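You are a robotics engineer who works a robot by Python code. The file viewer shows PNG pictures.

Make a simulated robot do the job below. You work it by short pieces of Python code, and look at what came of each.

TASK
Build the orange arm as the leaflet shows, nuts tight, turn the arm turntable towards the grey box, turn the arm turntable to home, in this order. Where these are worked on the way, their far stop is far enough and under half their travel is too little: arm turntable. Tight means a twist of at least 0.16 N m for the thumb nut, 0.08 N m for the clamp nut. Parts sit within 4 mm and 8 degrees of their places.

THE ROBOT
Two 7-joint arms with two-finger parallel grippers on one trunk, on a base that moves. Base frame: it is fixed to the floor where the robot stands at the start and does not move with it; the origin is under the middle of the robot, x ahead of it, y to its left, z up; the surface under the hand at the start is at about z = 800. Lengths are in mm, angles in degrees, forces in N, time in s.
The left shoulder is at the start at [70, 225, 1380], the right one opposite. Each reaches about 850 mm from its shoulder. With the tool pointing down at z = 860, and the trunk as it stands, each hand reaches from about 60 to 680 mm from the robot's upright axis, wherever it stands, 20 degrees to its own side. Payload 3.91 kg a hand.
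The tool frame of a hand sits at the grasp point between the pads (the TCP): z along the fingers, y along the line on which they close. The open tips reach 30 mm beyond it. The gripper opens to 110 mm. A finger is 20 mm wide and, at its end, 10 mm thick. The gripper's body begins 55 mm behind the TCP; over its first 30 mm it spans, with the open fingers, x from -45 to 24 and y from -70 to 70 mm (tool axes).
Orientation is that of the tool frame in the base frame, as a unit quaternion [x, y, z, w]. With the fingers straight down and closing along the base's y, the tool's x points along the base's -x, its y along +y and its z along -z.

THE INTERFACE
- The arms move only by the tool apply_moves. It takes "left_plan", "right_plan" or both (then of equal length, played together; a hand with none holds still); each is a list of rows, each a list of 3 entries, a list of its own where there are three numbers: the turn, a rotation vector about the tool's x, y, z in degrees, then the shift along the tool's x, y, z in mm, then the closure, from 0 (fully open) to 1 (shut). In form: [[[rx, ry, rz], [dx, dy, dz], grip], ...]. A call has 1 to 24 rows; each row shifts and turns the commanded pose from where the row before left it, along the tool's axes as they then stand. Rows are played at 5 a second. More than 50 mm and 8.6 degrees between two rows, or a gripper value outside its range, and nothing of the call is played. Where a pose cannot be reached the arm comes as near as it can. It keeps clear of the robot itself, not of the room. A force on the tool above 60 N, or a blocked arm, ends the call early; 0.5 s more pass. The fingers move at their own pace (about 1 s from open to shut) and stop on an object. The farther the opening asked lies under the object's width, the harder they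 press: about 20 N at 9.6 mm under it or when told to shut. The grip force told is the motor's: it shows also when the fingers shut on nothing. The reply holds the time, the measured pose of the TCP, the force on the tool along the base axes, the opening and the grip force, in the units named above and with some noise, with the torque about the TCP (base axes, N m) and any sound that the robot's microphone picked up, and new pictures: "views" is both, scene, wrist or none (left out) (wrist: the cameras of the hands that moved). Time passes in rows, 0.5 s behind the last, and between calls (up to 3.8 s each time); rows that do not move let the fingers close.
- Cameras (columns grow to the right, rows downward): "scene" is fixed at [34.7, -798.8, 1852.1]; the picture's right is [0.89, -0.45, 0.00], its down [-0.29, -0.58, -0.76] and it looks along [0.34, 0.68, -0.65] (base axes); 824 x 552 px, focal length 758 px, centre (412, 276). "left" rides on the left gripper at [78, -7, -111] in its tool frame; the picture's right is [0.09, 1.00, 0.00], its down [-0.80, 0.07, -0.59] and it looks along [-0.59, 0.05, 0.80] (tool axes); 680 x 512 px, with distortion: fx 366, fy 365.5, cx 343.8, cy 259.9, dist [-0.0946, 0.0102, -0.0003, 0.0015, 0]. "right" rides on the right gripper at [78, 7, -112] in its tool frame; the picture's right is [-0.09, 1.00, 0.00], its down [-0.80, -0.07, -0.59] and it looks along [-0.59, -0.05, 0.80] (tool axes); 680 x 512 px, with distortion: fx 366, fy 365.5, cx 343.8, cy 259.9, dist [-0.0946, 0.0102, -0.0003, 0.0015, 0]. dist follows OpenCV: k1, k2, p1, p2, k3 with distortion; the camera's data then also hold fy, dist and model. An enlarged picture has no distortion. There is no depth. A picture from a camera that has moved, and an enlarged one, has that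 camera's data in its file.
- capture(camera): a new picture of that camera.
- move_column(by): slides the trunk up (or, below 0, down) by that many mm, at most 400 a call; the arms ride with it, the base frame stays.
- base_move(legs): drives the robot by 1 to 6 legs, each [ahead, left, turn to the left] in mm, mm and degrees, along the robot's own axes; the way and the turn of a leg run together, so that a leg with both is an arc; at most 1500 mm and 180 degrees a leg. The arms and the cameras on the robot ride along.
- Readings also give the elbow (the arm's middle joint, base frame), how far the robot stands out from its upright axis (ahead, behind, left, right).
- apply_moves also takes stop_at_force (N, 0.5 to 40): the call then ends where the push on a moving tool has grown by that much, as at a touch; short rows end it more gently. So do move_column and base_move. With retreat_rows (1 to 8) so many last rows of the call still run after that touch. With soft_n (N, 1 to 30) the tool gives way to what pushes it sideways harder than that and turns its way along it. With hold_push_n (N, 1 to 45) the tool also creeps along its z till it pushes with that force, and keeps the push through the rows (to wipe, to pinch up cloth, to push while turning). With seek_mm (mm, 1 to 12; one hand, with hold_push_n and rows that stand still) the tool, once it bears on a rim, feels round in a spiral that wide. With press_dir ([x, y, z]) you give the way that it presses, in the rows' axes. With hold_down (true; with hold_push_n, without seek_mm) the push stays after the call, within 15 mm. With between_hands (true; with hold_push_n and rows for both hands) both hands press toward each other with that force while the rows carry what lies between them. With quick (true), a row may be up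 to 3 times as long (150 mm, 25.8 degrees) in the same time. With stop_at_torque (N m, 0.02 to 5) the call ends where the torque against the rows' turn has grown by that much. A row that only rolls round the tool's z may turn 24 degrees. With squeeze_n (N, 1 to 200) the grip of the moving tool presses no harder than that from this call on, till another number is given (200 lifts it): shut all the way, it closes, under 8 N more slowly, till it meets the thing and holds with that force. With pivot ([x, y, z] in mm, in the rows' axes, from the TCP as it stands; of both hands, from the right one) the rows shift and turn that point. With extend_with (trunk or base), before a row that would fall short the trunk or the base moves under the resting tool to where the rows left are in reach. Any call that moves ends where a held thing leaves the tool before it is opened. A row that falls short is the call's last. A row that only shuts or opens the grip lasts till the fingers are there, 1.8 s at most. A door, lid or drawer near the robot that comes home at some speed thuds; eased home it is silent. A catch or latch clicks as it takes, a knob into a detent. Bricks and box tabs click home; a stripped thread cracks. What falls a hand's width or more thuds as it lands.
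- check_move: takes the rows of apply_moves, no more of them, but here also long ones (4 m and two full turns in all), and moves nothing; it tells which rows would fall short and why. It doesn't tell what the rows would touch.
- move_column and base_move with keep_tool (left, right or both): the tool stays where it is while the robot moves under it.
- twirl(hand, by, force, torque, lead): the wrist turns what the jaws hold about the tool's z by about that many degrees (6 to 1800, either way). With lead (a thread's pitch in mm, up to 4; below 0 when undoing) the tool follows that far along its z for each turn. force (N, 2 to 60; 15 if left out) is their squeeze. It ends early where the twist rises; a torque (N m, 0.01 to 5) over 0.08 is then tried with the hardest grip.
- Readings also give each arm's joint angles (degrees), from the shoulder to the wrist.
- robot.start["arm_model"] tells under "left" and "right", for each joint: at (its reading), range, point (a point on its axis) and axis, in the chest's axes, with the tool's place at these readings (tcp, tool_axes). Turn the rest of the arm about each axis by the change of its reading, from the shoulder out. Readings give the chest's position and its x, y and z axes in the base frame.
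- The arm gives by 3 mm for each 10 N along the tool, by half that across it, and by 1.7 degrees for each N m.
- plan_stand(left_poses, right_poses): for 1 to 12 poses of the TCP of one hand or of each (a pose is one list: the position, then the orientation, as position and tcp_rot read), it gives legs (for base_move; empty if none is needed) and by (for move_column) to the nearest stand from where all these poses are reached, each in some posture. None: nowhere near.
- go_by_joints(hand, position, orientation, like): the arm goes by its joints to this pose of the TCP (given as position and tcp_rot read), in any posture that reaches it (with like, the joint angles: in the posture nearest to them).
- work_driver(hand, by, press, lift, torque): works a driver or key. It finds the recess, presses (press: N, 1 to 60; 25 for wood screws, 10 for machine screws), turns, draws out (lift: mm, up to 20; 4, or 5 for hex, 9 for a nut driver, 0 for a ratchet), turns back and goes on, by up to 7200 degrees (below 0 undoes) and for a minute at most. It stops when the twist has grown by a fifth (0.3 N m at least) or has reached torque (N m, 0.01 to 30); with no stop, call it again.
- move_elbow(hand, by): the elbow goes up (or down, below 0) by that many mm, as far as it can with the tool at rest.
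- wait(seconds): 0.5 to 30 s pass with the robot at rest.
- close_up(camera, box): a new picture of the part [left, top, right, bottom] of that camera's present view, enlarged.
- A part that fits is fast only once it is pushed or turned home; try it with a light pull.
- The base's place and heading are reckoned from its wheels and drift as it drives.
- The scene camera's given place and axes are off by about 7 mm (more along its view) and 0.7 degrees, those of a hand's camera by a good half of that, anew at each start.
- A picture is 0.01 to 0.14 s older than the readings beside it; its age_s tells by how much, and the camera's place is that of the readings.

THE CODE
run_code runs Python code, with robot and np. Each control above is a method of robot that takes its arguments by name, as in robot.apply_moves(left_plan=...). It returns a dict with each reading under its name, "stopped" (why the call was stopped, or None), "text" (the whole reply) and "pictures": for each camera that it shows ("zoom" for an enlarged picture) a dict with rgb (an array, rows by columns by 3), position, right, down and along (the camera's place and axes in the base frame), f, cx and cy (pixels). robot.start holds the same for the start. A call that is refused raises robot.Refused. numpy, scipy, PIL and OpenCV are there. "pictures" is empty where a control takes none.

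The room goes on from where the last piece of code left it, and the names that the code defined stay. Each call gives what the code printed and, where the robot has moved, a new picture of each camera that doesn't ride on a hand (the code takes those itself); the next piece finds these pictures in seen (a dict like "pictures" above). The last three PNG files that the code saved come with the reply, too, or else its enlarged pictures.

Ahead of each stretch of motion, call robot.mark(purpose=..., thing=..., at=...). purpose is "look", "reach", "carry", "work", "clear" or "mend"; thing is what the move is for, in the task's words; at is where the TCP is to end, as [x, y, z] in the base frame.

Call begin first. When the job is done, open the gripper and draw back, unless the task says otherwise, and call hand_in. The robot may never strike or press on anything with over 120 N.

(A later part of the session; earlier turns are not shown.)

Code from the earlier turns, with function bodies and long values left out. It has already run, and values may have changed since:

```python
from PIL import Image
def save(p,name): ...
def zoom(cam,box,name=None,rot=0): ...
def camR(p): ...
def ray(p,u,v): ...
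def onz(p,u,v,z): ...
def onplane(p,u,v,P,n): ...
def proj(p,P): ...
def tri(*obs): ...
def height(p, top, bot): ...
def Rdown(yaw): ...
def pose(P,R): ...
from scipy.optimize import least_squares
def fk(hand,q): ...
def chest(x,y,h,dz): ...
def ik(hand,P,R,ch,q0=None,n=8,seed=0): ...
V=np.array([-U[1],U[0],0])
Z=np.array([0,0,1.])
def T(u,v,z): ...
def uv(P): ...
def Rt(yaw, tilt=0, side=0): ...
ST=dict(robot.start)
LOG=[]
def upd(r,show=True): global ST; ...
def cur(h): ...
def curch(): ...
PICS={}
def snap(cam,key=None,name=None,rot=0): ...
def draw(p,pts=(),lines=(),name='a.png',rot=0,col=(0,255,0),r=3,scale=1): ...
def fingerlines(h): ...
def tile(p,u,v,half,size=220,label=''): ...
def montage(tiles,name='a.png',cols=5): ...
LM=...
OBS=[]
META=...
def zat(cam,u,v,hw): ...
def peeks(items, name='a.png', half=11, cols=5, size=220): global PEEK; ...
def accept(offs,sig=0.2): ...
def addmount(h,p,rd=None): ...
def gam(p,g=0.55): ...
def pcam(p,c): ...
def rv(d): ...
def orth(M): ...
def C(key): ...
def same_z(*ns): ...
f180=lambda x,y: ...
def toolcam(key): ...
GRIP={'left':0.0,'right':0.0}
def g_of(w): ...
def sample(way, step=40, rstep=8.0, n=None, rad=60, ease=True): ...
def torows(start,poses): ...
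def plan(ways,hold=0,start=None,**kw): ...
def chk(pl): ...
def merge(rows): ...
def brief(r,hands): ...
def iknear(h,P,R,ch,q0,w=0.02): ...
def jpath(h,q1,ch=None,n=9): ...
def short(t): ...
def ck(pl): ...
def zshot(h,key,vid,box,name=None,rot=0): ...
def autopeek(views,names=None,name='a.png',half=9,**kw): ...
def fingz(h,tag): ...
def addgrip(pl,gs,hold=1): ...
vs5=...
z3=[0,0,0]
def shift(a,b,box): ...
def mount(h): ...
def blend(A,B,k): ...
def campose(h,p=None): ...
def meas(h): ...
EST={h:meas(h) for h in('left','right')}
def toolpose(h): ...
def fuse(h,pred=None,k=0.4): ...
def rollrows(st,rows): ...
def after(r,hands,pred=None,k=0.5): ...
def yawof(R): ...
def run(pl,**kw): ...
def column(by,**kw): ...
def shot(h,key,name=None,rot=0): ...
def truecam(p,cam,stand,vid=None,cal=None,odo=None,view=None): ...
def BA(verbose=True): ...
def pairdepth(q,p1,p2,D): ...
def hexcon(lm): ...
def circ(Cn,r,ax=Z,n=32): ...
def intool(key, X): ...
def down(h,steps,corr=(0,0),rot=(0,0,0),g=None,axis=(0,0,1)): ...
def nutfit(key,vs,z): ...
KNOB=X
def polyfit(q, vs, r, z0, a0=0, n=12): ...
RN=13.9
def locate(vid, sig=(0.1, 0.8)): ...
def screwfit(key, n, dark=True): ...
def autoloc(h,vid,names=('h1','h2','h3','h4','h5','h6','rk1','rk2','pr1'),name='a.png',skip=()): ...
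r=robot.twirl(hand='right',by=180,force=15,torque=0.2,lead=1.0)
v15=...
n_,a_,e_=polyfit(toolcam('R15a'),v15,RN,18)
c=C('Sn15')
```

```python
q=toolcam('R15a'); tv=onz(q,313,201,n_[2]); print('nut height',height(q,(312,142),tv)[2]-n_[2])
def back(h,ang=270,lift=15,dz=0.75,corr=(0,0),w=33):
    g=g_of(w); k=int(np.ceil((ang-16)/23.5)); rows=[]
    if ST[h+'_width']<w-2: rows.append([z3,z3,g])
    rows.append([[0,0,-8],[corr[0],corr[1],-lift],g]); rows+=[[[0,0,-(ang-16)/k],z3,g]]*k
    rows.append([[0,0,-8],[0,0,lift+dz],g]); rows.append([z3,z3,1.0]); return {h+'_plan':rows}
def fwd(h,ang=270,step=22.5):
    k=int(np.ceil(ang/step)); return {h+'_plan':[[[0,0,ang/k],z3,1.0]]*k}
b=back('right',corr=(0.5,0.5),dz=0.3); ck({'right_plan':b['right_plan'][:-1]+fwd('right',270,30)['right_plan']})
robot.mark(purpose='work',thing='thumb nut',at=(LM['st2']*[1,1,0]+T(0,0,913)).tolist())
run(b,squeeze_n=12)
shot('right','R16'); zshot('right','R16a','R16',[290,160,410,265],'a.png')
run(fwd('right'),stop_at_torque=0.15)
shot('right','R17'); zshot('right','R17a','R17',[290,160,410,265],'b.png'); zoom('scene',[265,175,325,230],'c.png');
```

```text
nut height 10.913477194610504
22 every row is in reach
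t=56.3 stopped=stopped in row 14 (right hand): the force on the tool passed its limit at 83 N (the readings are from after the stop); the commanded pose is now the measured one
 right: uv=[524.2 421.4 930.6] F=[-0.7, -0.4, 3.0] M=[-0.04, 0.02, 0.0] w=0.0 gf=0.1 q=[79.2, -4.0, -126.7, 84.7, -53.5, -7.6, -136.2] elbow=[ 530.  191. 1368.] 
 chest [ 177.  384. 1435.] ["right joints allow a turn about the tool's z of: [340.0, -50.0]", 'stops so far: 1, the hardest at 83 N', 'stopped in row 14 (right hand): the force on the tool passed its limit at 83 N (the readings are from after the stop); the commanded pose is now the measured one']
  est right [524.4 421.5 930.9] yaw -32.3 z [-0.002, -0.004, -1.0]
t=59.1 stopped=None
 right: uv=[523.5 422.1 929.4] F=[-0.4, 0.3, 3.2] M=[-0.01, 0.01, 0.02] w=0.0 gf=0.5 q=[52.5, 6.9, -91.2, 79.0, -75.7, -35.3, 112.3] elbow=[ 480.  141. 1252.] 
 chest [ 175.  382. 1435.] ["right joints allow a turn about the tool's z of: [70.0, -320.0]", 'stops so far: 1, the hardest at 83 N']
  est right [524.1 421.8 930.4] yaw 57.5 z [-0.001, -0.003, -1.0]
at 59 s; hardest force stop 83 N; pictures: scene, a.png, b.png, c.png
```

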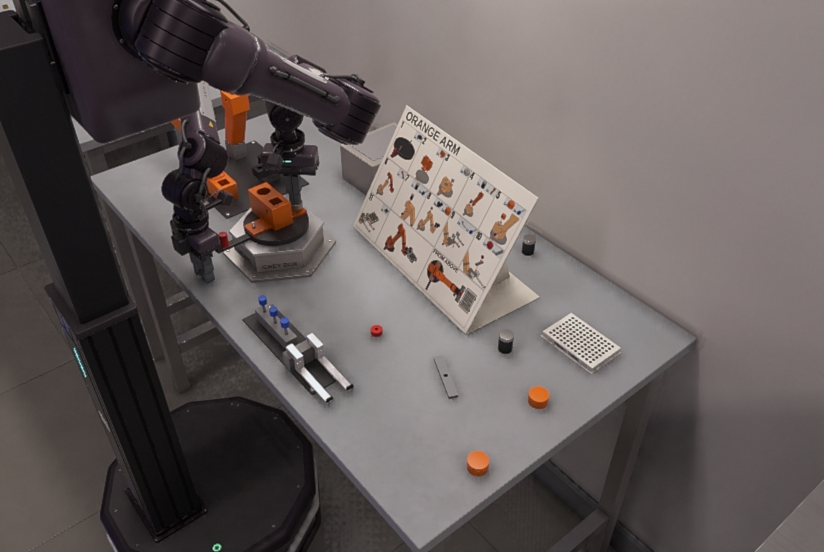

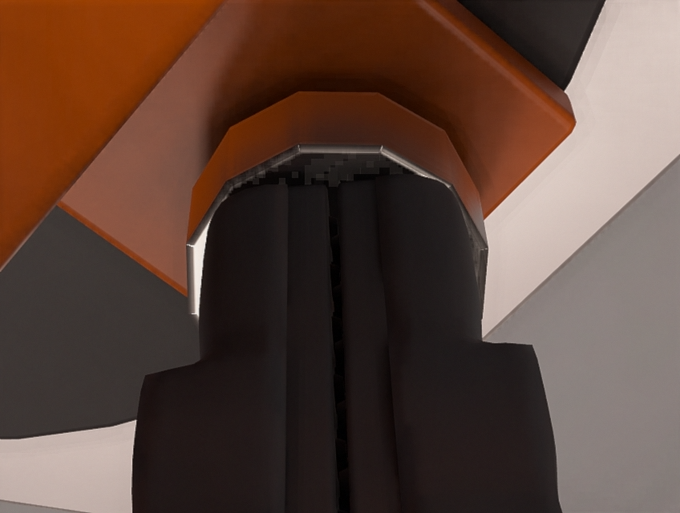

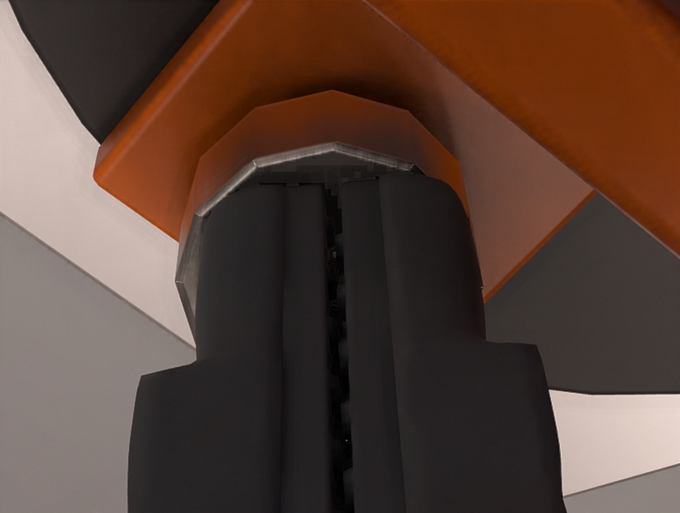

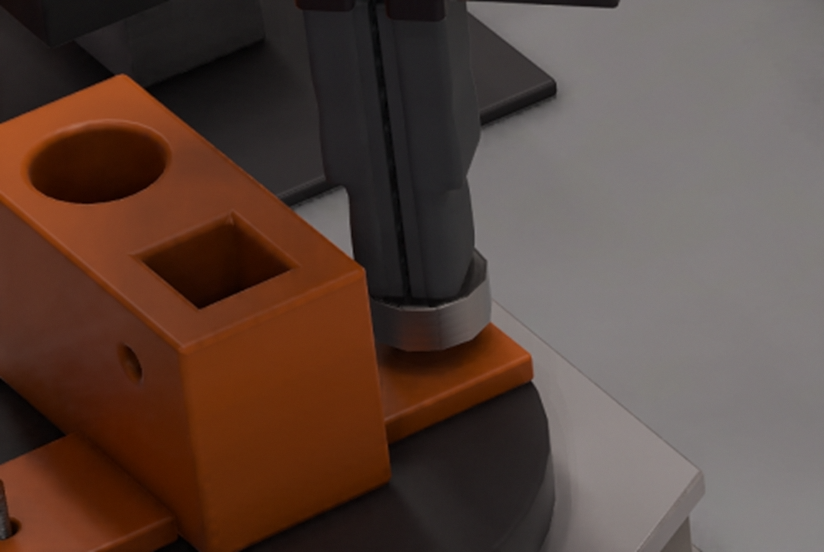

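```python
robot.mark(purpose='mend',thing='thumb nut',at=(LM['st2']*[1,1,0]+T(0,0,919.5)).tolist())
g=g_of(37)
rows=[[z3,[0,0,-4],1.0],[z3,z3,g]]+[[[0,0,-22.5],z3,g]]*12
r=run({'right_plan':rows},squeeze_n=200)
shot('right','R18'); zshot('right','R18a','R18',[290,150,410,255],'a.png'); zshot('scene','Sn18','S',[205,170,335,257],'b.png');
```

```text
t=62.9 stopped=None
 right: uv=[521.6 421.3 934.5] F=[-0.9, 0.2, 1.0] M=[0.02, 0.01, 0.0] w=37.0 gf=0.1 q=[81.3, -4.9, -128.3, 86.1, -52.2, -6.5, -133.9] elbow=[ 533.  197. 1373.] 
 chest [ 176.  384. 1433.] ["right joints allow a turn about the tool's z of: [340.0, -50.0]", 'stops so far: 1, the hardest at 83 N']
  est right [523.1 421.5 933.9] yaw -32.5 z [0.001, -0.003, -1.0]
at 63 s; pictures: scene, a.png, b.png
```

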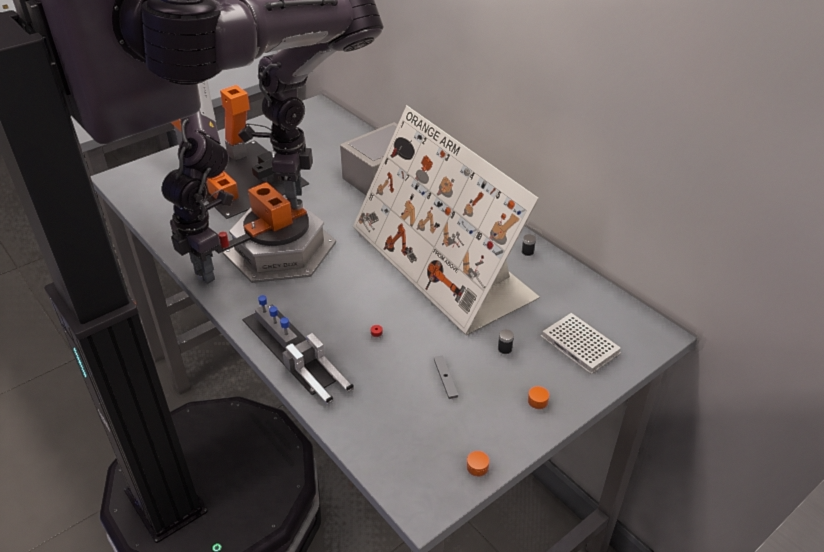

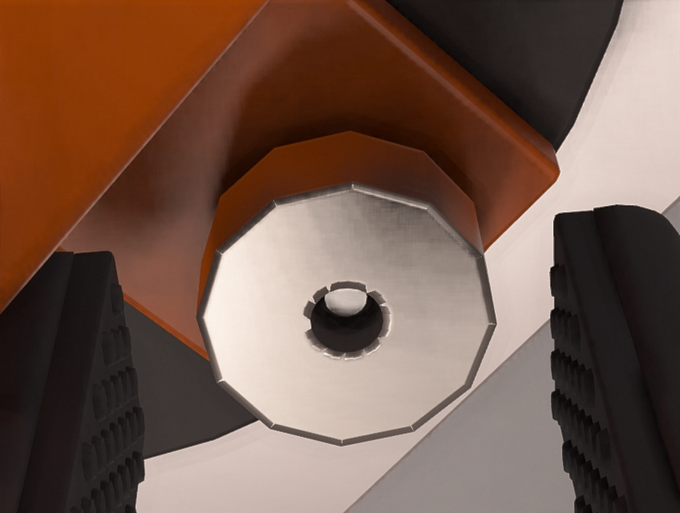

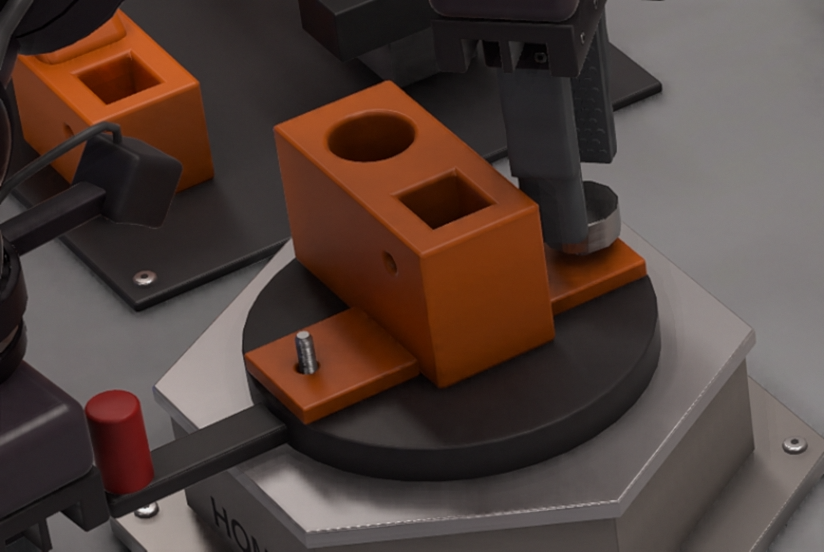

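```python
print(proj(C('Sn18'),KNOB), proj(C('Sn18'),LM['st1']))
v18=[(352,182),(431,203),(486,254),(496,323),(473,388),(413,432),(342,446),(269,427),(216,381),(196,317),(217,251),(273,202)]
n_,a_,e_=polyfit(toolcam('R18a'),v18,RN,33); print(n_,a_,e_, 'nut top z',EST['right'][0][2]-n_[2])
def stroke(h,drop,corr=(0,0),ang=270,tq=0.15,step=22.5):
    k=max(2,int(np.ceil(drop/5)))
    r=run(down(h,[drop/k]*k,corr=corr),stop_at_force=8)
    if r['stopped']: return r
    rows=[[z3,z3,1.0]]
    r=run({h+'_plan':rows})
    if not 24<r[h+'_width']<29 and h: print('odd width'); r['stopped']='width'; return r
    return run(fwd(h,ang,step),stop_at_torque=tq)
robot.mark(purpose='work',thing='thumb nut',at=(LM['st2']*[1,1,0]+T(0,0,913)).tolist())
r=stroke('right',n_[2]-19.5,corr=(n_[0]*.8,n_[1]*.8))
shot('right','R19'); zshot('right','R19a','R19',[290,160,410,265],'a.png'); zshot('scene','Sn19','S',[265,175,325,230],'b.png');
```

```text
[111.78 402.79] [302.84 334.77]
[-1.05  0.59 33.3 ] 6.6 0.27 nut top z 900.5593585712644
t=63.8 stopped=stopped in row 2 (right hand): the force on the tool changed by as much as was asked; the commanded pose now lies on the row's line, as far along as the tool got
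 right: uv=[522.8 421.3 932.6] F=[-0.3, 0.6, 0.4] M=[-0.03, 0.0, -0.03] w=37.0 gf=0.1 q=[81.2, -4.9, -128.4, 85.8, -52.1, -6.4, -134.1] elbow=[ 533.  199. 1375.] 
 chest [ 176.  384. 1434.] ["right joints allow a turn about the tool's z of: [330.0, -50.0]", 'stops so far: 1, the hardest at 83 N', "stopped in row 2 (right hand): the force on the tool changed by as much as was asked; the commanded pose now lies on the row's line, as far along as the tool got"]
  est right [522.9 420.9 932.6] yaw -32.6 z [0.001, -0.005, -1.0]
at 64 s; pictures: scene, a.png, b.png
```

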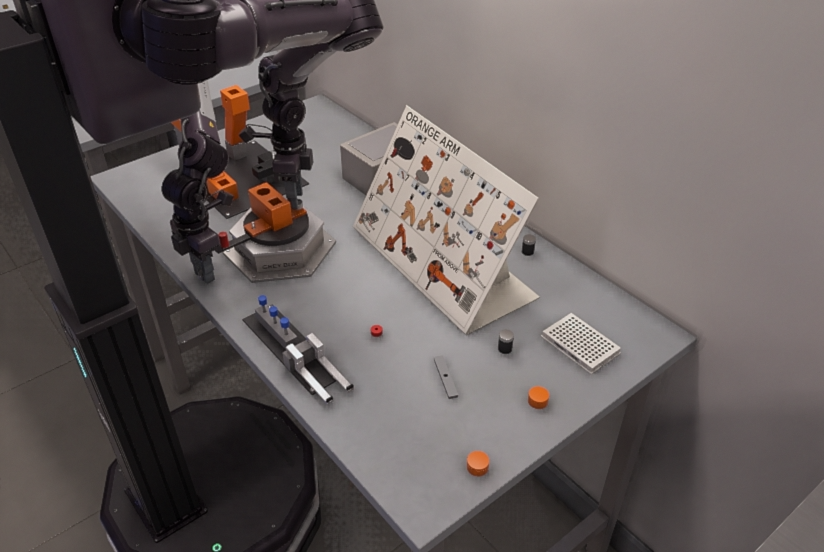

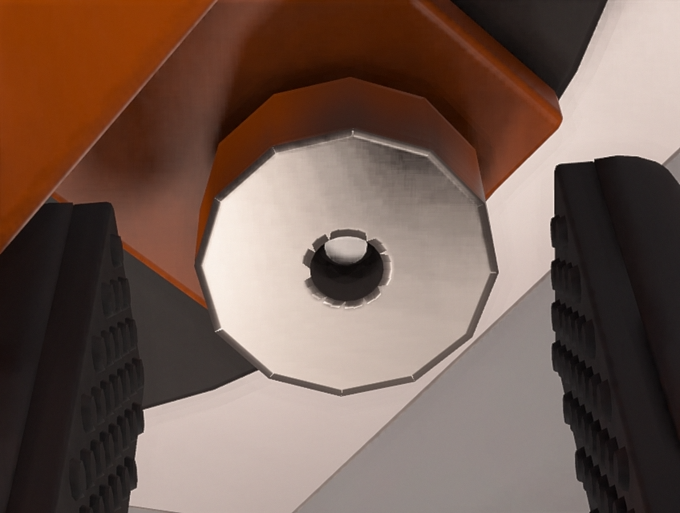

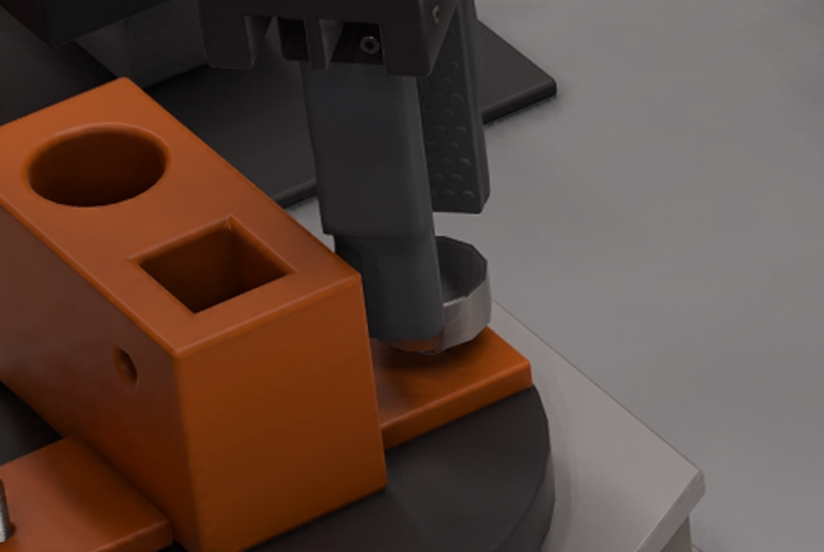

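```python
robot.mark(purpose='mend',thing='thumb nut',at=(LM['st2']*[1,1,0]+T(0,0,919.5)).tolist())
def tocenter(h,X):
    P,R=EST[h]; d=R.inv().apply(X-P); return d[0],d[1]
cx,cy=tocenter('right',LM['st2']*[1,1,0]+Z*EST['right'][0][2])
run({'right_plan':[[[0,0,-7],[cx,cy,-1],g_of(35)],[[0,0,-7.5],z3,g_of(35)]]})
robot.mark(purpose='work',thing='thumb nut',at=(LM['st2']*[1,1,0]+T(0,0,913)).tolist())
r=stroke('right',EST['right'][0][2]-920,ang=300,step=23.5)
shot('right','R19'); zshot('right','R19a','R19',[290,160,410,265],'a.png'); zshot('scene','Sn19','S',[265,175,325,230],'b.png');
```

```text
t=65.2 stopped=None
 right: uv=[523.8 420.7 934.1] F=[0.0, -0.1, -0.6] M=[0.03, -0.01, 0.02] w=35.1 gf=0.0 q=[83.4, -6.8, -131.3, 85.9, -49.5, -4.0, -146.3] elbow=[ 532.  206. 1388.] 
 chest [ 176.  384. 1434.] ["right joints allow a turn about the tool's z of: [350.0, -40.0]", 'stops so far: 1, the hardest at 83 N']
  est right [524.3 420.8 933.7] yaw -18.1 z [0.001, -0.005, -1.0]
t=66.2 stopped=None
 right: uv=[523.5 420.6 919.1] F=[-0.7, -0.3, 0.3] M=[-0.02, -0.02, 0.01] w=35.1 gf=0.0 q=[81.5, -7.5, -132.6, 83.7, -48.3, -4.4, -147.1] elbow=[ 531.  211. 1378.] 
 chest [ 176.  384. 1434.] ["right joints allow a turn about the tool's z of: [360.0, -30.0]", 'stops so far: 1, the hardest at 83 N']
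  est right [524.2 420.5 919.5] yaw -18.2 z [0.001, -0.006, -1.0]
t=67.2 stopped=None
 right: uv=[522.7 420.7 918.3] F=[0.0, 0.4, -1.0] M=[0.02, -0.05, -0.01] w=25.2 gf=19.9 q=[81.6, -7.7, -132.6, 83.8, -48.3, -4.3, -147.5] elbow=[ 531.  210. 1374.] 
 chest [ 176.  384. 1434.] ["right joints allow a turn about the tool's z of: [360.0, -30.0]", 'stops so far: 1, the hardest at 83 N']
  est right [523.8 420.5 919.1] yaw -18.1 z [-0.0, -0.006, -1.0]
t=70.3 stopped=None
 right: uv=[523.5 420.1 919. ] F=[-1.4, 0.2, -0.1] M=[0.0, -0.02, -0.01] w=25.2 gf=19.8 q=[43.7, 7.1, -80.5, 76.1, -78.1, -44.7, 119.8] elbow=[ 448.  139. 1217.] 
 chest [ 175.  384. 1433.] ["right joints allow a turn about the tool's z of: [210.0, -330.0]", 'stops so far: 1, the hardest at 83 N']
  est right [523.9 420.5 918.9] yaw 41.9 z [-0.001, -0.004, -1.0]
at 70 s; pictures: scene, a.png, b.png
```

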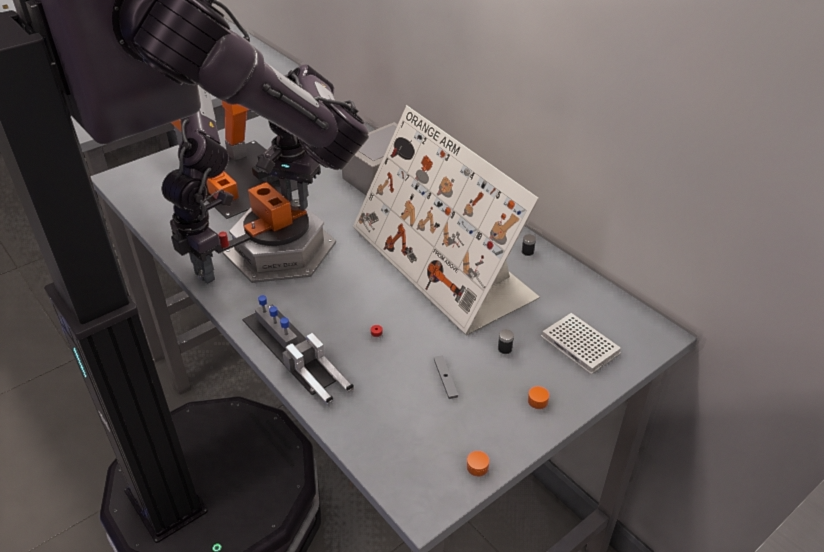

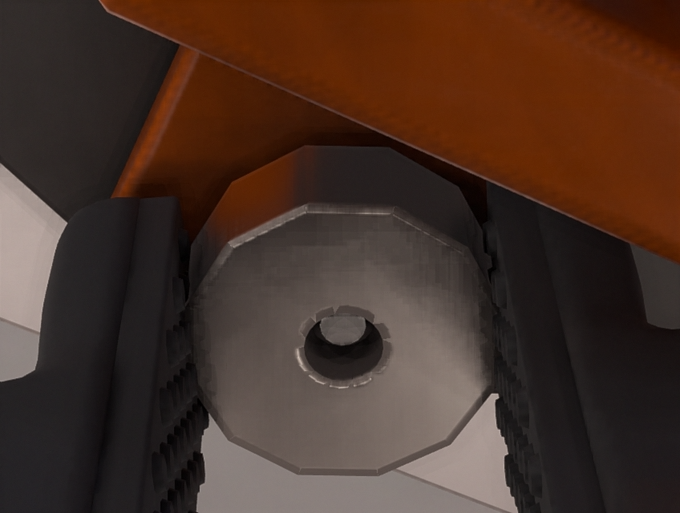

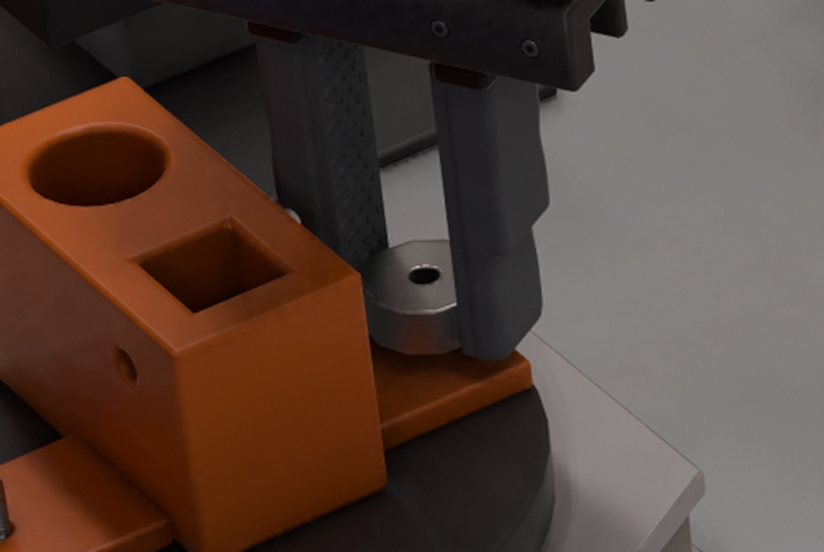

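```python
import io,contextlib
def quiet(f,*a,**k):
    with contextlib.redirect_stdout(io.StringIO()): return f(*a,**k)
def cycle(h,X,ztop,zgrip,ang=300,w=35,tq=0.1,sq=10,step=23.5,wr=(24,29)):
    g=g_of(w); P,R=EST[h]; lift=max(ztop-P[2],0); k=int(np.ceil((ang-8)/23.8))
    rows=[[z3,z3,g],[[0,0,-8],[0,0,-lift],g]]+[[[0,0,-(ang-8)/k],z3,g]]*k
    r=quiet(run,{h+'_plan':rows})
    if r['stopped']: return 'back',r
    drop=EST[h][0][2]-zgrip; c=np.array(tocenter(h,X*[1,1,0]+Z*zgrip))*0.7; n=max(1,int(np.ceil(drop/5)))
    r=quiet(run,down(h,[drop/n]*n,corr=c),stop_at_force=8)
    if r['stopped']: return 'down',r
    r=quiet(run,{h+'_plan':[[z3,z3,1.0]]},squeeze_n=sq)
    if r['stopped'] or not wr[0]<r[h+'_width']<wr[1]: return 'grip',r
    r=quiet(run,fwd(h,ang,step),stop_at_torque=tq)
    return ('torque' if r['stopped'] else 'ok'),r
def nutz(box=[265,175,325,230]):
    p=zshot('scene','Sn','S',box); return p
zg=918.8; tiles=[]
for i in range(4):
    s,r=cycle('right',LM['st2'],936,zg); zg-=0.83
    print(i,s,r['time_s'],uv(EST['right'][0]).round(1),round(yawof(EST['right'][1])),r['right_contact_force'],r['right_moment'],r['right_width'],r['right_gripper_force'],r['stopped'])
    tiles.append(tile(nutz(),424,290,90,size=360))
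    if s!='ok': break
montage(tiles,'a.png',4); shot('right','R20'); zshot('right','R20a','R20',[290,160,410,265],'b.png');
```

```text
0 ok 79.7 [524.8 420.7 918.8] 42 [-1.7, 0.1, -0.5] [-0.01, -0.01, 0.01] 27.6 10.2 None
1 torque 88.4 [524.2 420.9 917.9] 121 [0.5, 1.6, -0.1] [0.04, -0.02, -0.16] 26.0 10.7 stopped in row 11 (right hand): the torque grew by the amount asked; the commanded pose is now the measured one
at 88 s; pictures: scene, a.png, b.png
```

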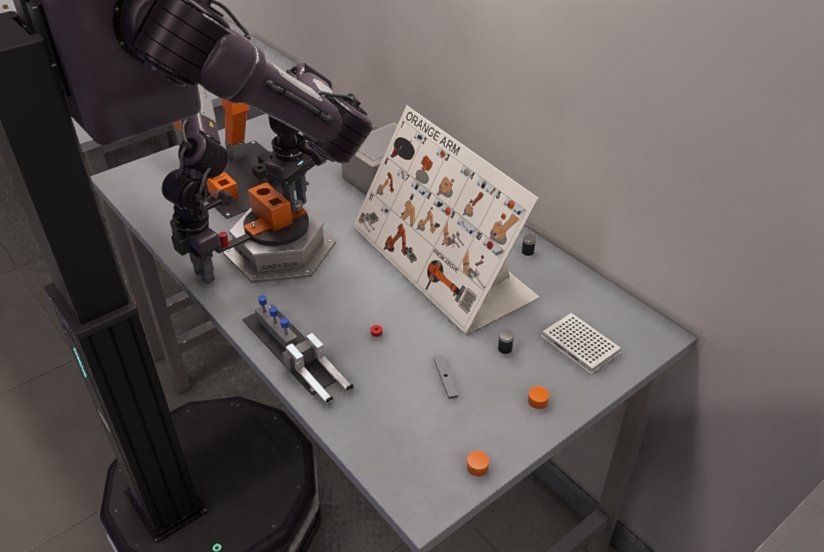

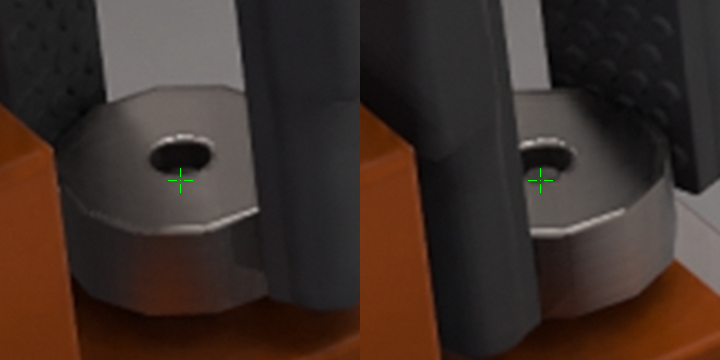

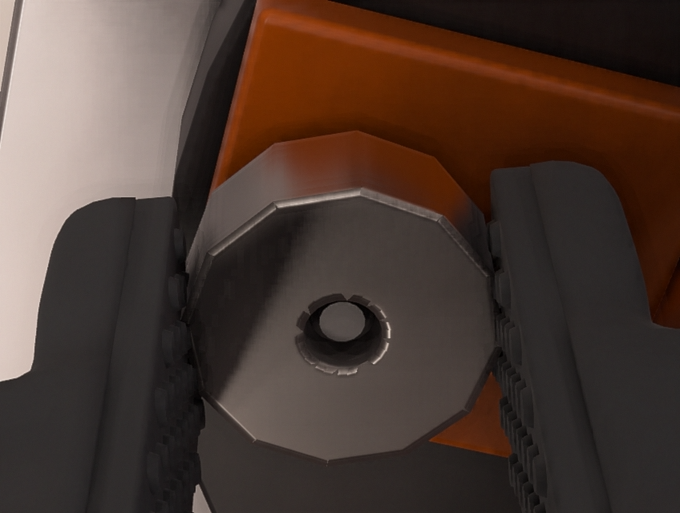

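```python
v20=[(275,201),(362,187),(443,211),(493,274),(470,410),(405,452),(329,463),(255,441),(203,391),(210,254)]
n_,a_,e_=polyfit(toolcam('R20a'),v20,RN,19); print(n_,a_,e_,'nut top z',EST['right'][0][2]-n_[2])
q=toolcam('R20a'); tv=onz(q,362,187,n_[2]); print('side height',height(q,(358,130),tv)[2]-n_[2])
print('stud top',onplane(q,342,322,n_,[1,0,0]))
c=C('Sn'); print('scene nut top',uv(onplane(c,424,279,LM['st2'],V)))
c=C('Sn18'); 
for nm,p_ in dict(fl_top=(306,411),fl_bot=(307,424)).items(): print(nm,uv(onplane(c,*p_,T(0,401.3,0),V)))
print(LOG[-1])
snap('right',name='a.png'); zoom('scene',[275,190,315,222],'b.png');
```

```text
[-0.82  0.01 21.38] 10.1 0.33 nut top z 896.4714038796552
side height 10.924785853251429
stud top [-0.82 -0.15 23.23]
scene nut top [523.61 420.99 898.6 ]
fl_top [403.34 401.3  881.72]
fl_bot [402.91 401.3  876.53]
time_s: 88.4
left_position: [197.6, 487.2, 832.8]
left_tcp_rot: [0.988, 0.152, 0.0, 0.001]
left_contact_force: [-0.9, -0.6, 0.2]
left_moment: [0.01, -0.01, -0.04]
left_width: 27.2
left_gripper_force: 19.8
left_joint angles: [46.4, 15.1, -127.9, 99.8, -44.7, -49.3, -5.4]
left_elbow: [298.4, 749.3, 1218.0]
right_position: [425.1, 520.7, 918.0]
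right_tcp_rot: [0.872, -0.49, 0.001, 0.002]
right_contact_force: [0.5, 1.6, -0.1]
right_moment: [0.04, -0.02, -0.16]
right_width: 26.0
right_gripper_force: 10.7
right_joint angles: [46.6, 6.9, -84.2, 76.6, -77.3, -41.7, 43.0]
right_elbow: [420.4, 232.4, 1226.9]
right joints allow a turn about the tool's z of: [140.0, -250.0]
trunk travel left (down, up): [-927.0, 13.0]
robot x, y, heading: [83.6, 411.2, 12.1]
stands out: [462.0, 265.0, 360.0, 307.0]
chest position: [90.7, 411.8, 1431.4]
chest axes: [[0.9793, 0.2025, -0.0033], [-0.2025, 0.9793, -0.0006], [0.0032, 0.0013, 1.0]]
stops so far: 1, the hardest at 83 N
stopped in row 11 (right hand): the torque grew by the amount asked; the commanded pose is now the measured one
at 88 s; pictures: a.png, b.png
```

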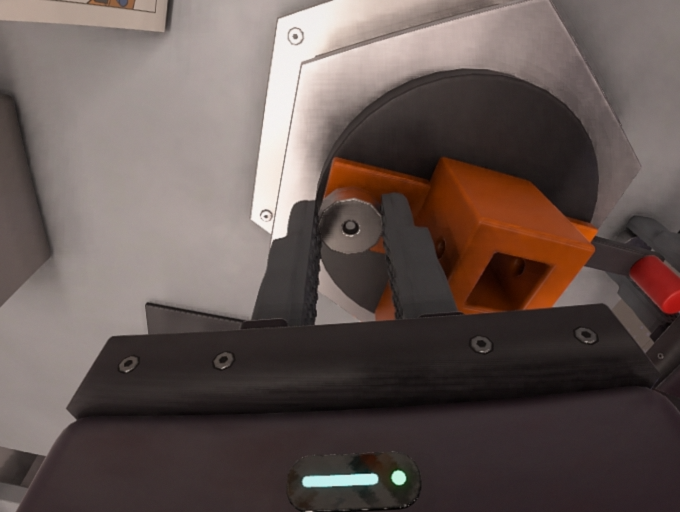

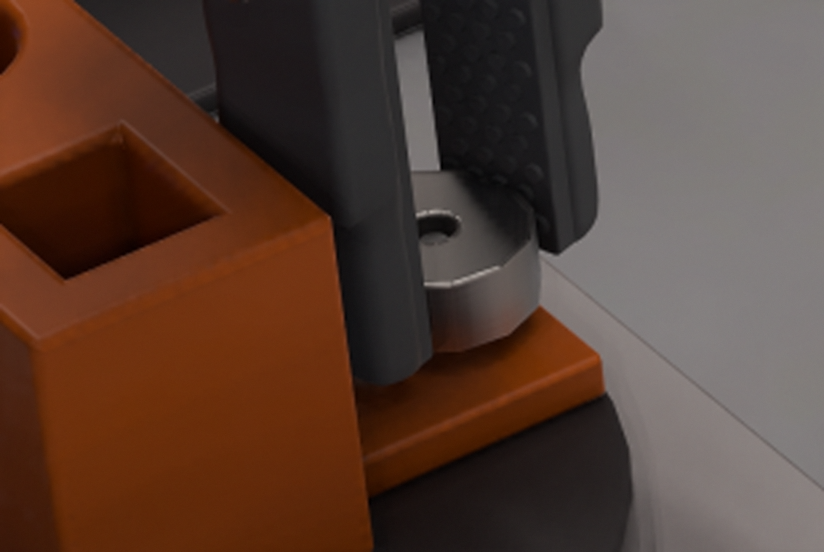

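```python
robot.mark(purpose='work',thing='thumb nut',at=EST['right'][0].tolist())
r=quiet(run,{'right_plan':[[[0,0,3],z3,1.0],[[0,0,3],z3,1.0],[z3,z3,1.0]]},squeeze_n=200)
def tq(h,r): print(r['time_s'],'yaw',round(yawof(EST[h][1]),1),'F',r[h+'_contact_force'],'M',r[h+'_moment'],'w',r[h+'_width'],r[h+'_gripper_force'],r['stopped'])
tq('right',r)
for i in range(6):
    r=quiet(run,fwd('right',9,3)); tq('right',r)
    if r['right_moment'][2]>0.2 or np.linalg.norm(r['right_contact_force'])>8: break
shot('right','R21'); zshot('right','R21a','R21',[290,160,410,265],'a.png'); zoom('scene',[275,190,315,222],'b.png');
```

```text
89.3 yaw 116.4 F [1.7, 0.0, -2.9] M [0.04, -0.02, 0.23] w 25.2 19.1 None
90.3 yaw 107.5 F [-0.3, 0.0, -0.4] M [0.0, -0.02, 0.36] w 25.2 19.2 None
at 90 s; pictures: scene, a.png, b.png
```

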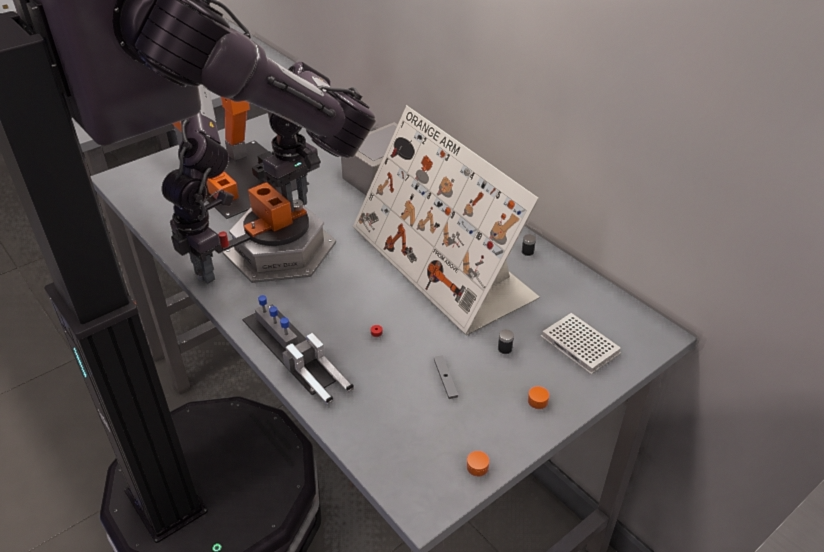

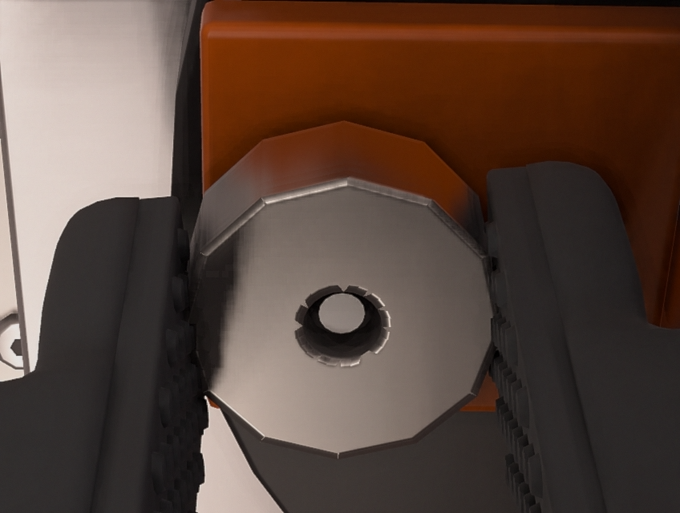

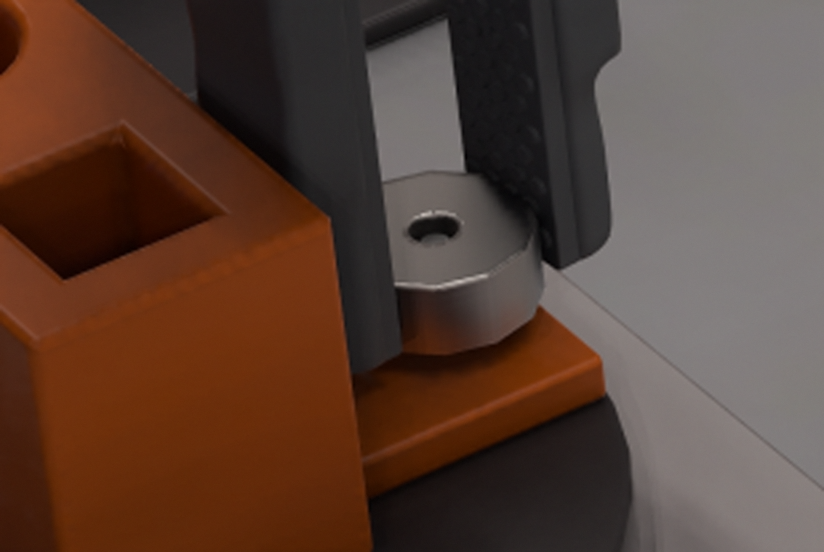

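```python
def obs(vid,n): 
    o=[o for o in OBS if META[o[0]][2]==vid and o[1]==n][0]; return o[0],o[2],o[3]
def dray(vid,n):
    k,u,v=obs(vid,n); return ray(toolcam(k),u,v)
(o,r1),(o,r2)=dray('L8','st1'),dray('L8','st2')
k=108.1/np.linalg.norm(r1/r1[2]-r2/r2[2]); print('stud tops in tool z',o[2]+k, 'holes',pairdepth(toolcam('L7a'),(108.5,328),(559,364),108.1)[0][2])
v21=[(262,199),(347,177),(434,199),(489,258),(474,398),(416,441),(339,459),(263,441),(202,253)]
q=toolcam('R21a'); n_,a_,e_=polyfit(q,v21,RN,21); print(n_,e_,'stud top',onplane(q,341,313,n_,[1,0,0]),'hole rim',onplane(q,342,326,n_,[1,0,0]))
print('bottom',height(q,(344,121),onz(q,347,177,n_[2])))
print('flange',pairdepth(q,(202,36),(213,408),39.5))
# the same nut on the table
c=C('R5a'); X,_,_=polyfit(c,vs5,RN,814); print('on table: top',X,'bottom',height(c,(358,53),onz(c,362,126,X[2])))
c=C('L6a'); print('flange on table',onz(c,43,247,806),height(c,(51,236),onz(c,43,247,806)), 'block',onz(c,206,108,854.5),height(c,(250,32),onz(c,206,108,854.5)))
zoom('right',[325,205,375,250],'a.png'); Image.fromarray(gam(PICS['R5a'],.5)['rgb']).save('b.png');
```

```text
stud tops in tool z 28.448593433534853 holes 41.77811216547454
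[ 0.31 -0.12 20.52] 0.26 stud top [ 0.31 -0.24 22.77] hole rim [ 0.31 -0.2  20.58]
bottom [14.31  1.3  31.24]
flange (array([ 19.61, -10.71,  39.85]), array([-19.71, -14.52,  39.85]))
on table: top [395.23  99.49 814.74] bottom [403.66 110.46 803.63]
flange on table [658.84 934.23 806.  ] [658.94 934.4  800.05] block [710.36 900.25 854.5 ] [710.57 900.76 793.16]
at 90 s; pictures: a.png, b.png
```

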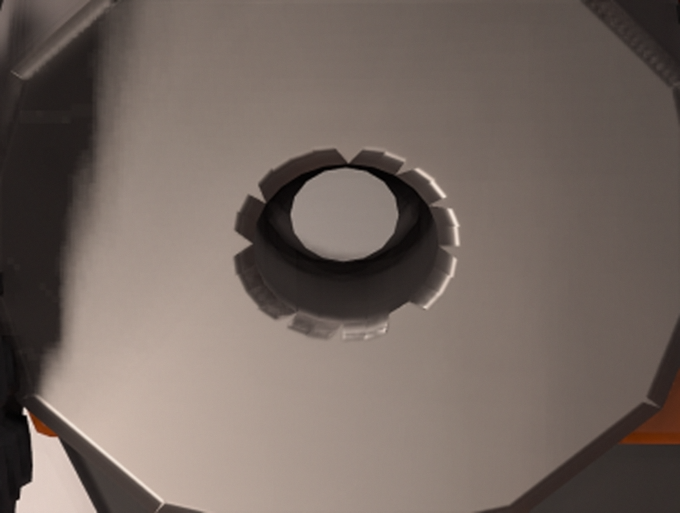

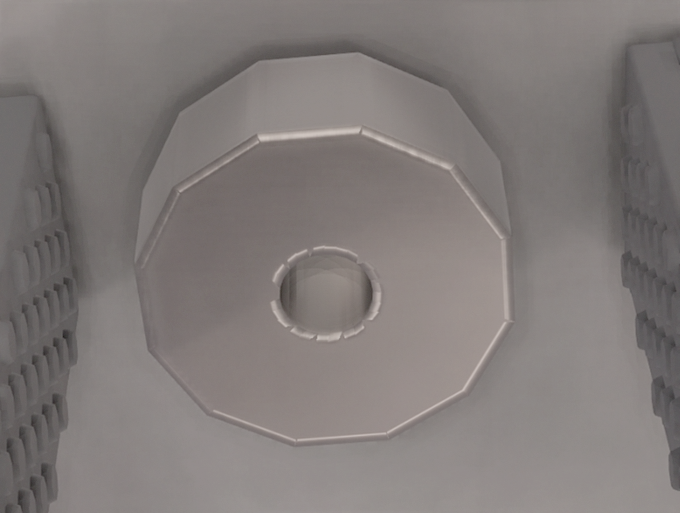

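```python
zshot('scene','Smot1','S',[480,322,540,362],'a.png'); zshot('scene','Smot2','S',[498,225,558,265],'b.png')
zshot('scene','Scap1','S',[508,377,568,417]); zshot('scene','Scap2','S',[447,443,507,483])
im=Image.new('RGB',(1504,1104)); 
for k,xy in[('Scap1',(0,0)),('Scap2',(0,552)),('R3d',(824,0)),('R3e',(824,552))]: im.paste(Image.fromarray(PICS[k]['rgb']),xy)
im.save('c.png')
```

```text
at 90 s; pictures: a.png, b.png, c.png
```

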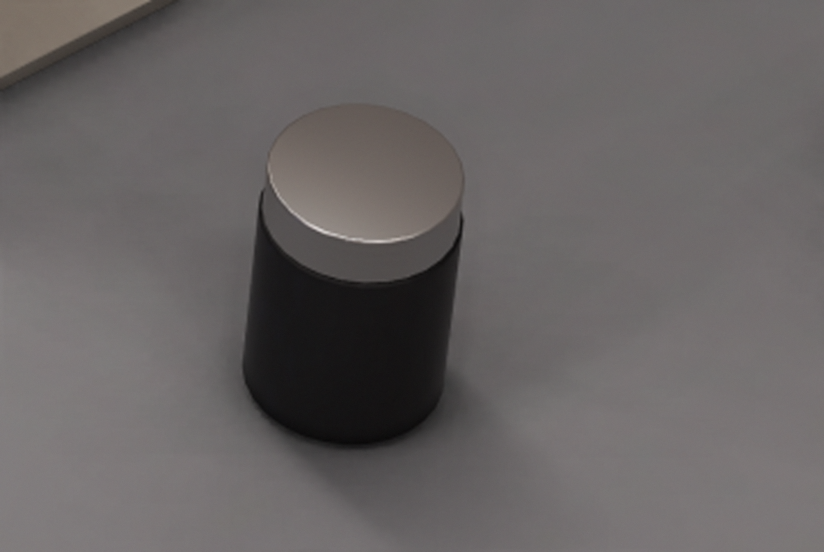

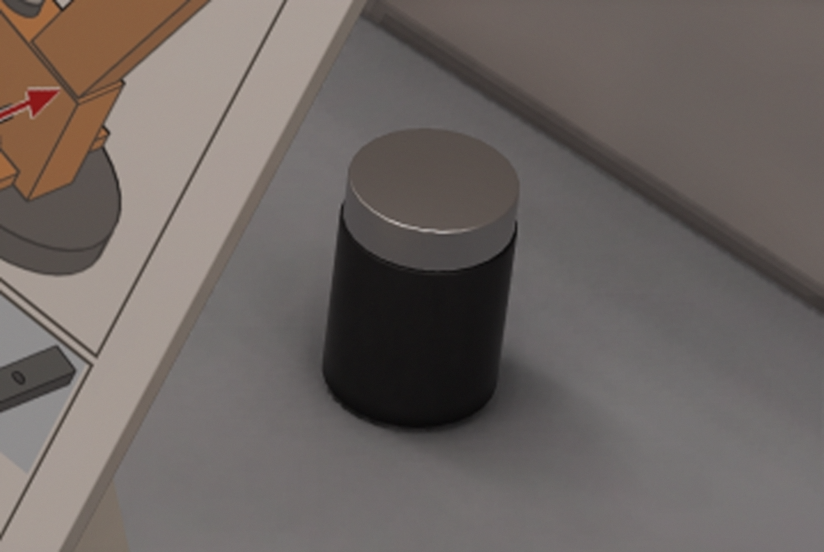

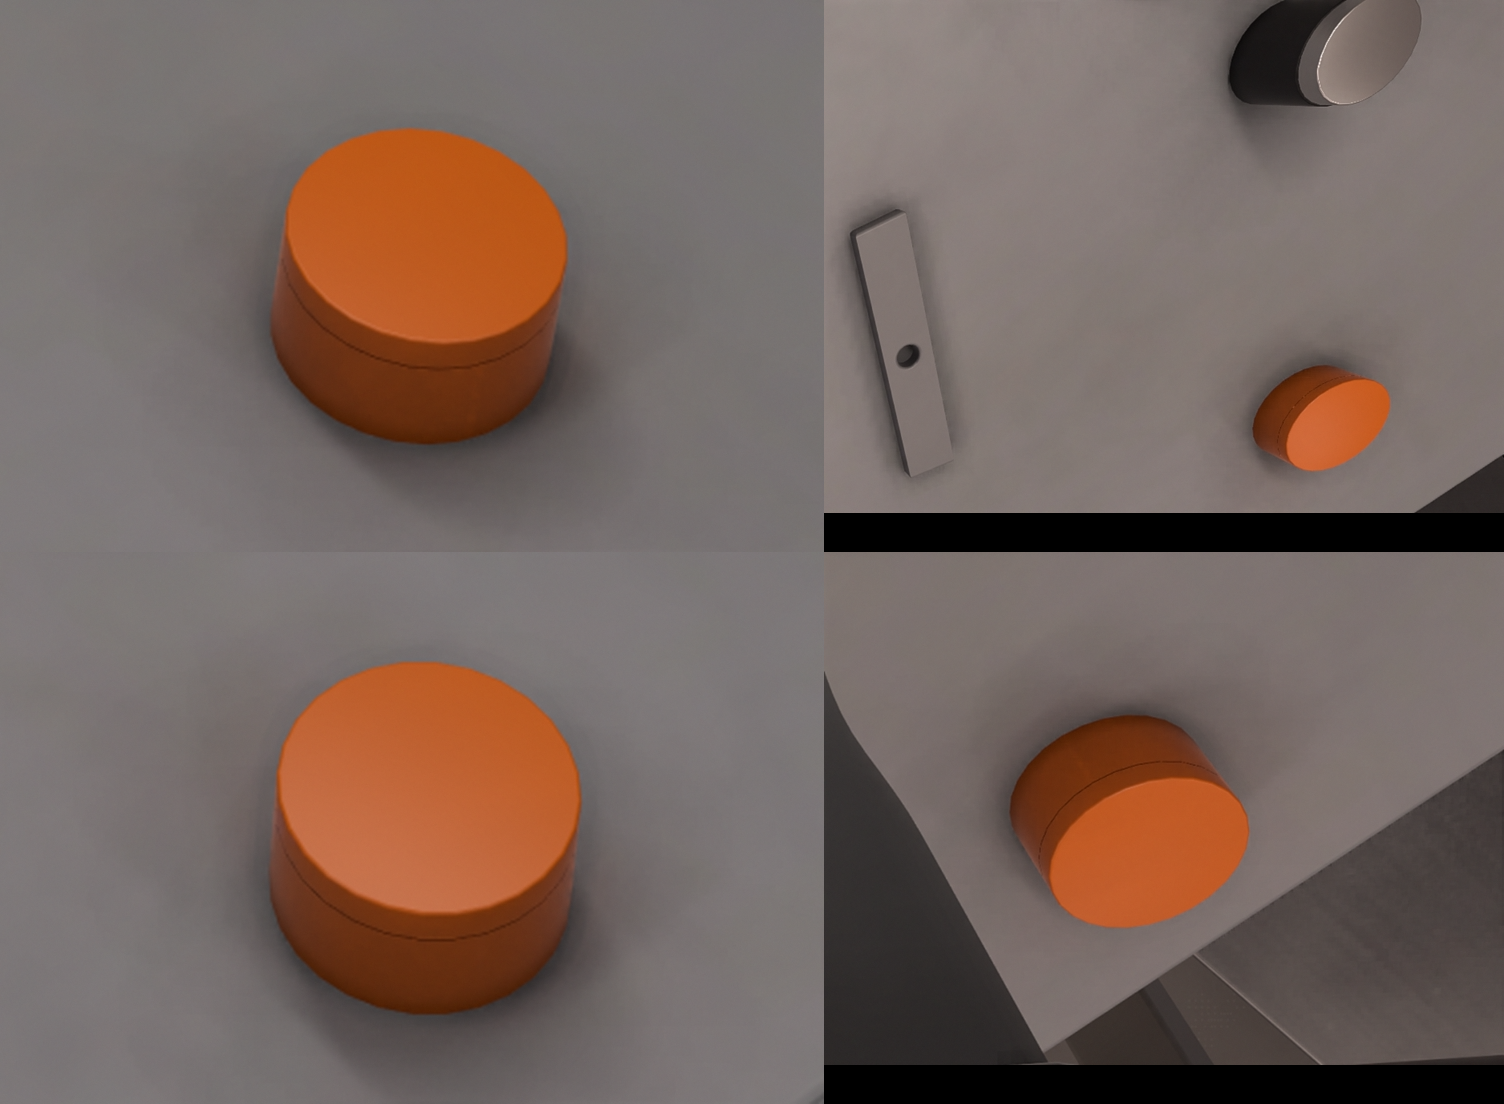

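```python
from scipy.ndimage import map_coordinates, gaussian_filter
def fimg(p,s=1.0):
    a=np.sqrt(np.asarray(p['rgb']).astype(float)/255.); return np.stack([gaussian_filter(a[...,k],s) for k in range(3)],-1)
def edgefit(pics,model,x0,search=(10,5,3),prior=None,thr=0.004,show=None,mask=None,gm=1.0):
    # model(x) -> list of polylines (N x 3), or dict per picture index; fits x to image edges
    F=[fimg(p) for p in pics]; x=np.array(x0,float); x0=x.copy()
    def curves(x,i):
        m=model(x); return m[i] if isinstance(m,dict) else m
    for S in search:
        M=[]
        for i,p in enumerate(pics):
            for j,L in enumerate(curves(x,i)):
                q=np.atleast_2d(proj(p,L)); t=np.gradient(q,axis=0); n=np.c_[t[:,1],-t[:,0]]; n/=np.linalg.norm(n,axis=1)[:,None]+1e-9
                s=np.arange(-S-1,S+1.01,.5); pts=q[:,None,:]+s[None,:,None]*n[:,None,:]
                H,W=F[i].shape[:2]; ok=(pts[...,0].min(1)>1)&(pts[...,0].max(1)<W-1)&(pts[...,1].min(1)>1)&(pts[...,1].max(1)<H-1)
                if mask: ok&=mask(i,q)
                v=np.stack([map_coordinates(F[i][...,k],[pts[...,1]-.5,pts[...,0]-.5],order=1,mode='nearest') for k in range(3)],-1)
                g=np.linalg.norm(v[:,2:]-v[:,:-2],axis=2); ss=s[1:-1]; gw=g*np.exp(-.5*(ss/(S*1.2))**2); k=gw.argmax(1); a=np.arange(len(q))
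                ok&=(g[a,k]>thr)&(k>0)&(k<len(ss)-1); k=np.clip(k,1,len(ss)-2); y0,y1,y2=g[a,k-1],g[a,k],g[a,k+1]
                d=ss[k]+.5*np.clip(.5*(y0-y2)/np.minimum(y0-2*y1+y2,-1e-9),-1,1)
                if ok.any(): M.append((i,j,ok,(q+d[:,None]*n)[ok],n[ok]))
        def res(x):
            cs={i:curves(x,i) for i in range(len(pics))}
            r=[((np.atleast_2d(proj(pics[i],cs[i][j]))[ok]-e)*n).sum(1) for i,j,ok,e,n in M]
            if prior is not None: r.append((x-x0)/np.array(prior,float)*3)
            return np.concatenate(r)
        so=least_squares(res,x,loss='cauchy',f_scale=1.0); x=so.x
    if show:
        ims=[]
        for i,p in enumerate(pics):
            im=draw(gam(p,gm),lines=curves(x,i),name=None); ims.append(im)
        W=sum(i.width for i in ims); out=Image.new('RGB',(W,max(i.height for i in ims))); o=0
        for im in ims: out.paste(im,(o,0)); o+=im.width
        out.save(show)
    return x,round(float(np.median(np.abs(so.fun))),2),len(so.fun)
def arc(Cn,r,a0=0,a1=360,n=48,ex=(1,0,0),ey=(0,1,0)):
    t=np.radians(np.linspace(a0,a1,n)); return np.asarray(Cn)+r*(np.outer(np.cos(t),ex)+np.outer(np.sin(t),ey))
def nearang(p,X): d=np.asarray(p['position'])-X; return np.degrees(np.arctan2(d[1],d[0]))
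def cylmodel(pics,h_fixed=None):
    def m(x):
        out={}
        for i,p in enumerate(pics):
            a=nearang(p,x[:3]); out[i]=[arc(x[:3],x[3]),arc([x[0],x[1],x[2]-x[4]],x[5] if len(x)>5 else x[3],a-70,a+70,24)]
        return out
    return m
OBJ={}
for n,ks,ps,r0,h0 in [('mot1',('Smot1','R3d'),((365,173),(545,48)),14,44),('cap1',('Scap1','R3d'),((427,235),(514,425)),19,20),('cap2',('Scap2','R3e'),((429,236),(325,300)),19,20)]:
    pics=[C(k) for k in ks]; X,e=tri(*[(p,*q) for p,q in zip(pics,ps)]); h0=X[2]-800.3
    x,e2,nn=edgefit(pics,cylmodel(pics),np.r_[X,r0,h0,r0+(.7 if n=='mot1' else 0)],show={'mot1':'a.png','cap1':'b.png','cap2':None}[n]); OBJ[n]=x; print(n,uv(x[:3]),x[3:],e,e2,nn)
pics=[C('Smot2')]; m=OBJ['mot1']; X=onz(pics[0],434,180,m[2])
x,e2,nn=edgefit(pics,cylmodel(pics),np.r_[X,m[3:]],prior=[9,9,.01,1,1,1]); OBJ['mot2']=x; print('mot2',uv(x[:3]),x[3:],e2)
```

```text
mot1 [ 638.05 -114.87  839.68] [13.37 38.97 13.91] [0.1, 0.1] 0.3 131
cap1 [ 593.37 -243.18  819.62] [17.81 19.63 17.94] [0.0, 0.0] 0.28 144
cap2 [ 415.35 -277.19  819.75] [17.78 19.79 17.92] [0.0, 0.0] 0.57 144
mot2 [883.93  63.71 839.68] [13.41 39.1  13.78] 0.34
at 90 s; pictures: a.png, b.png
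```

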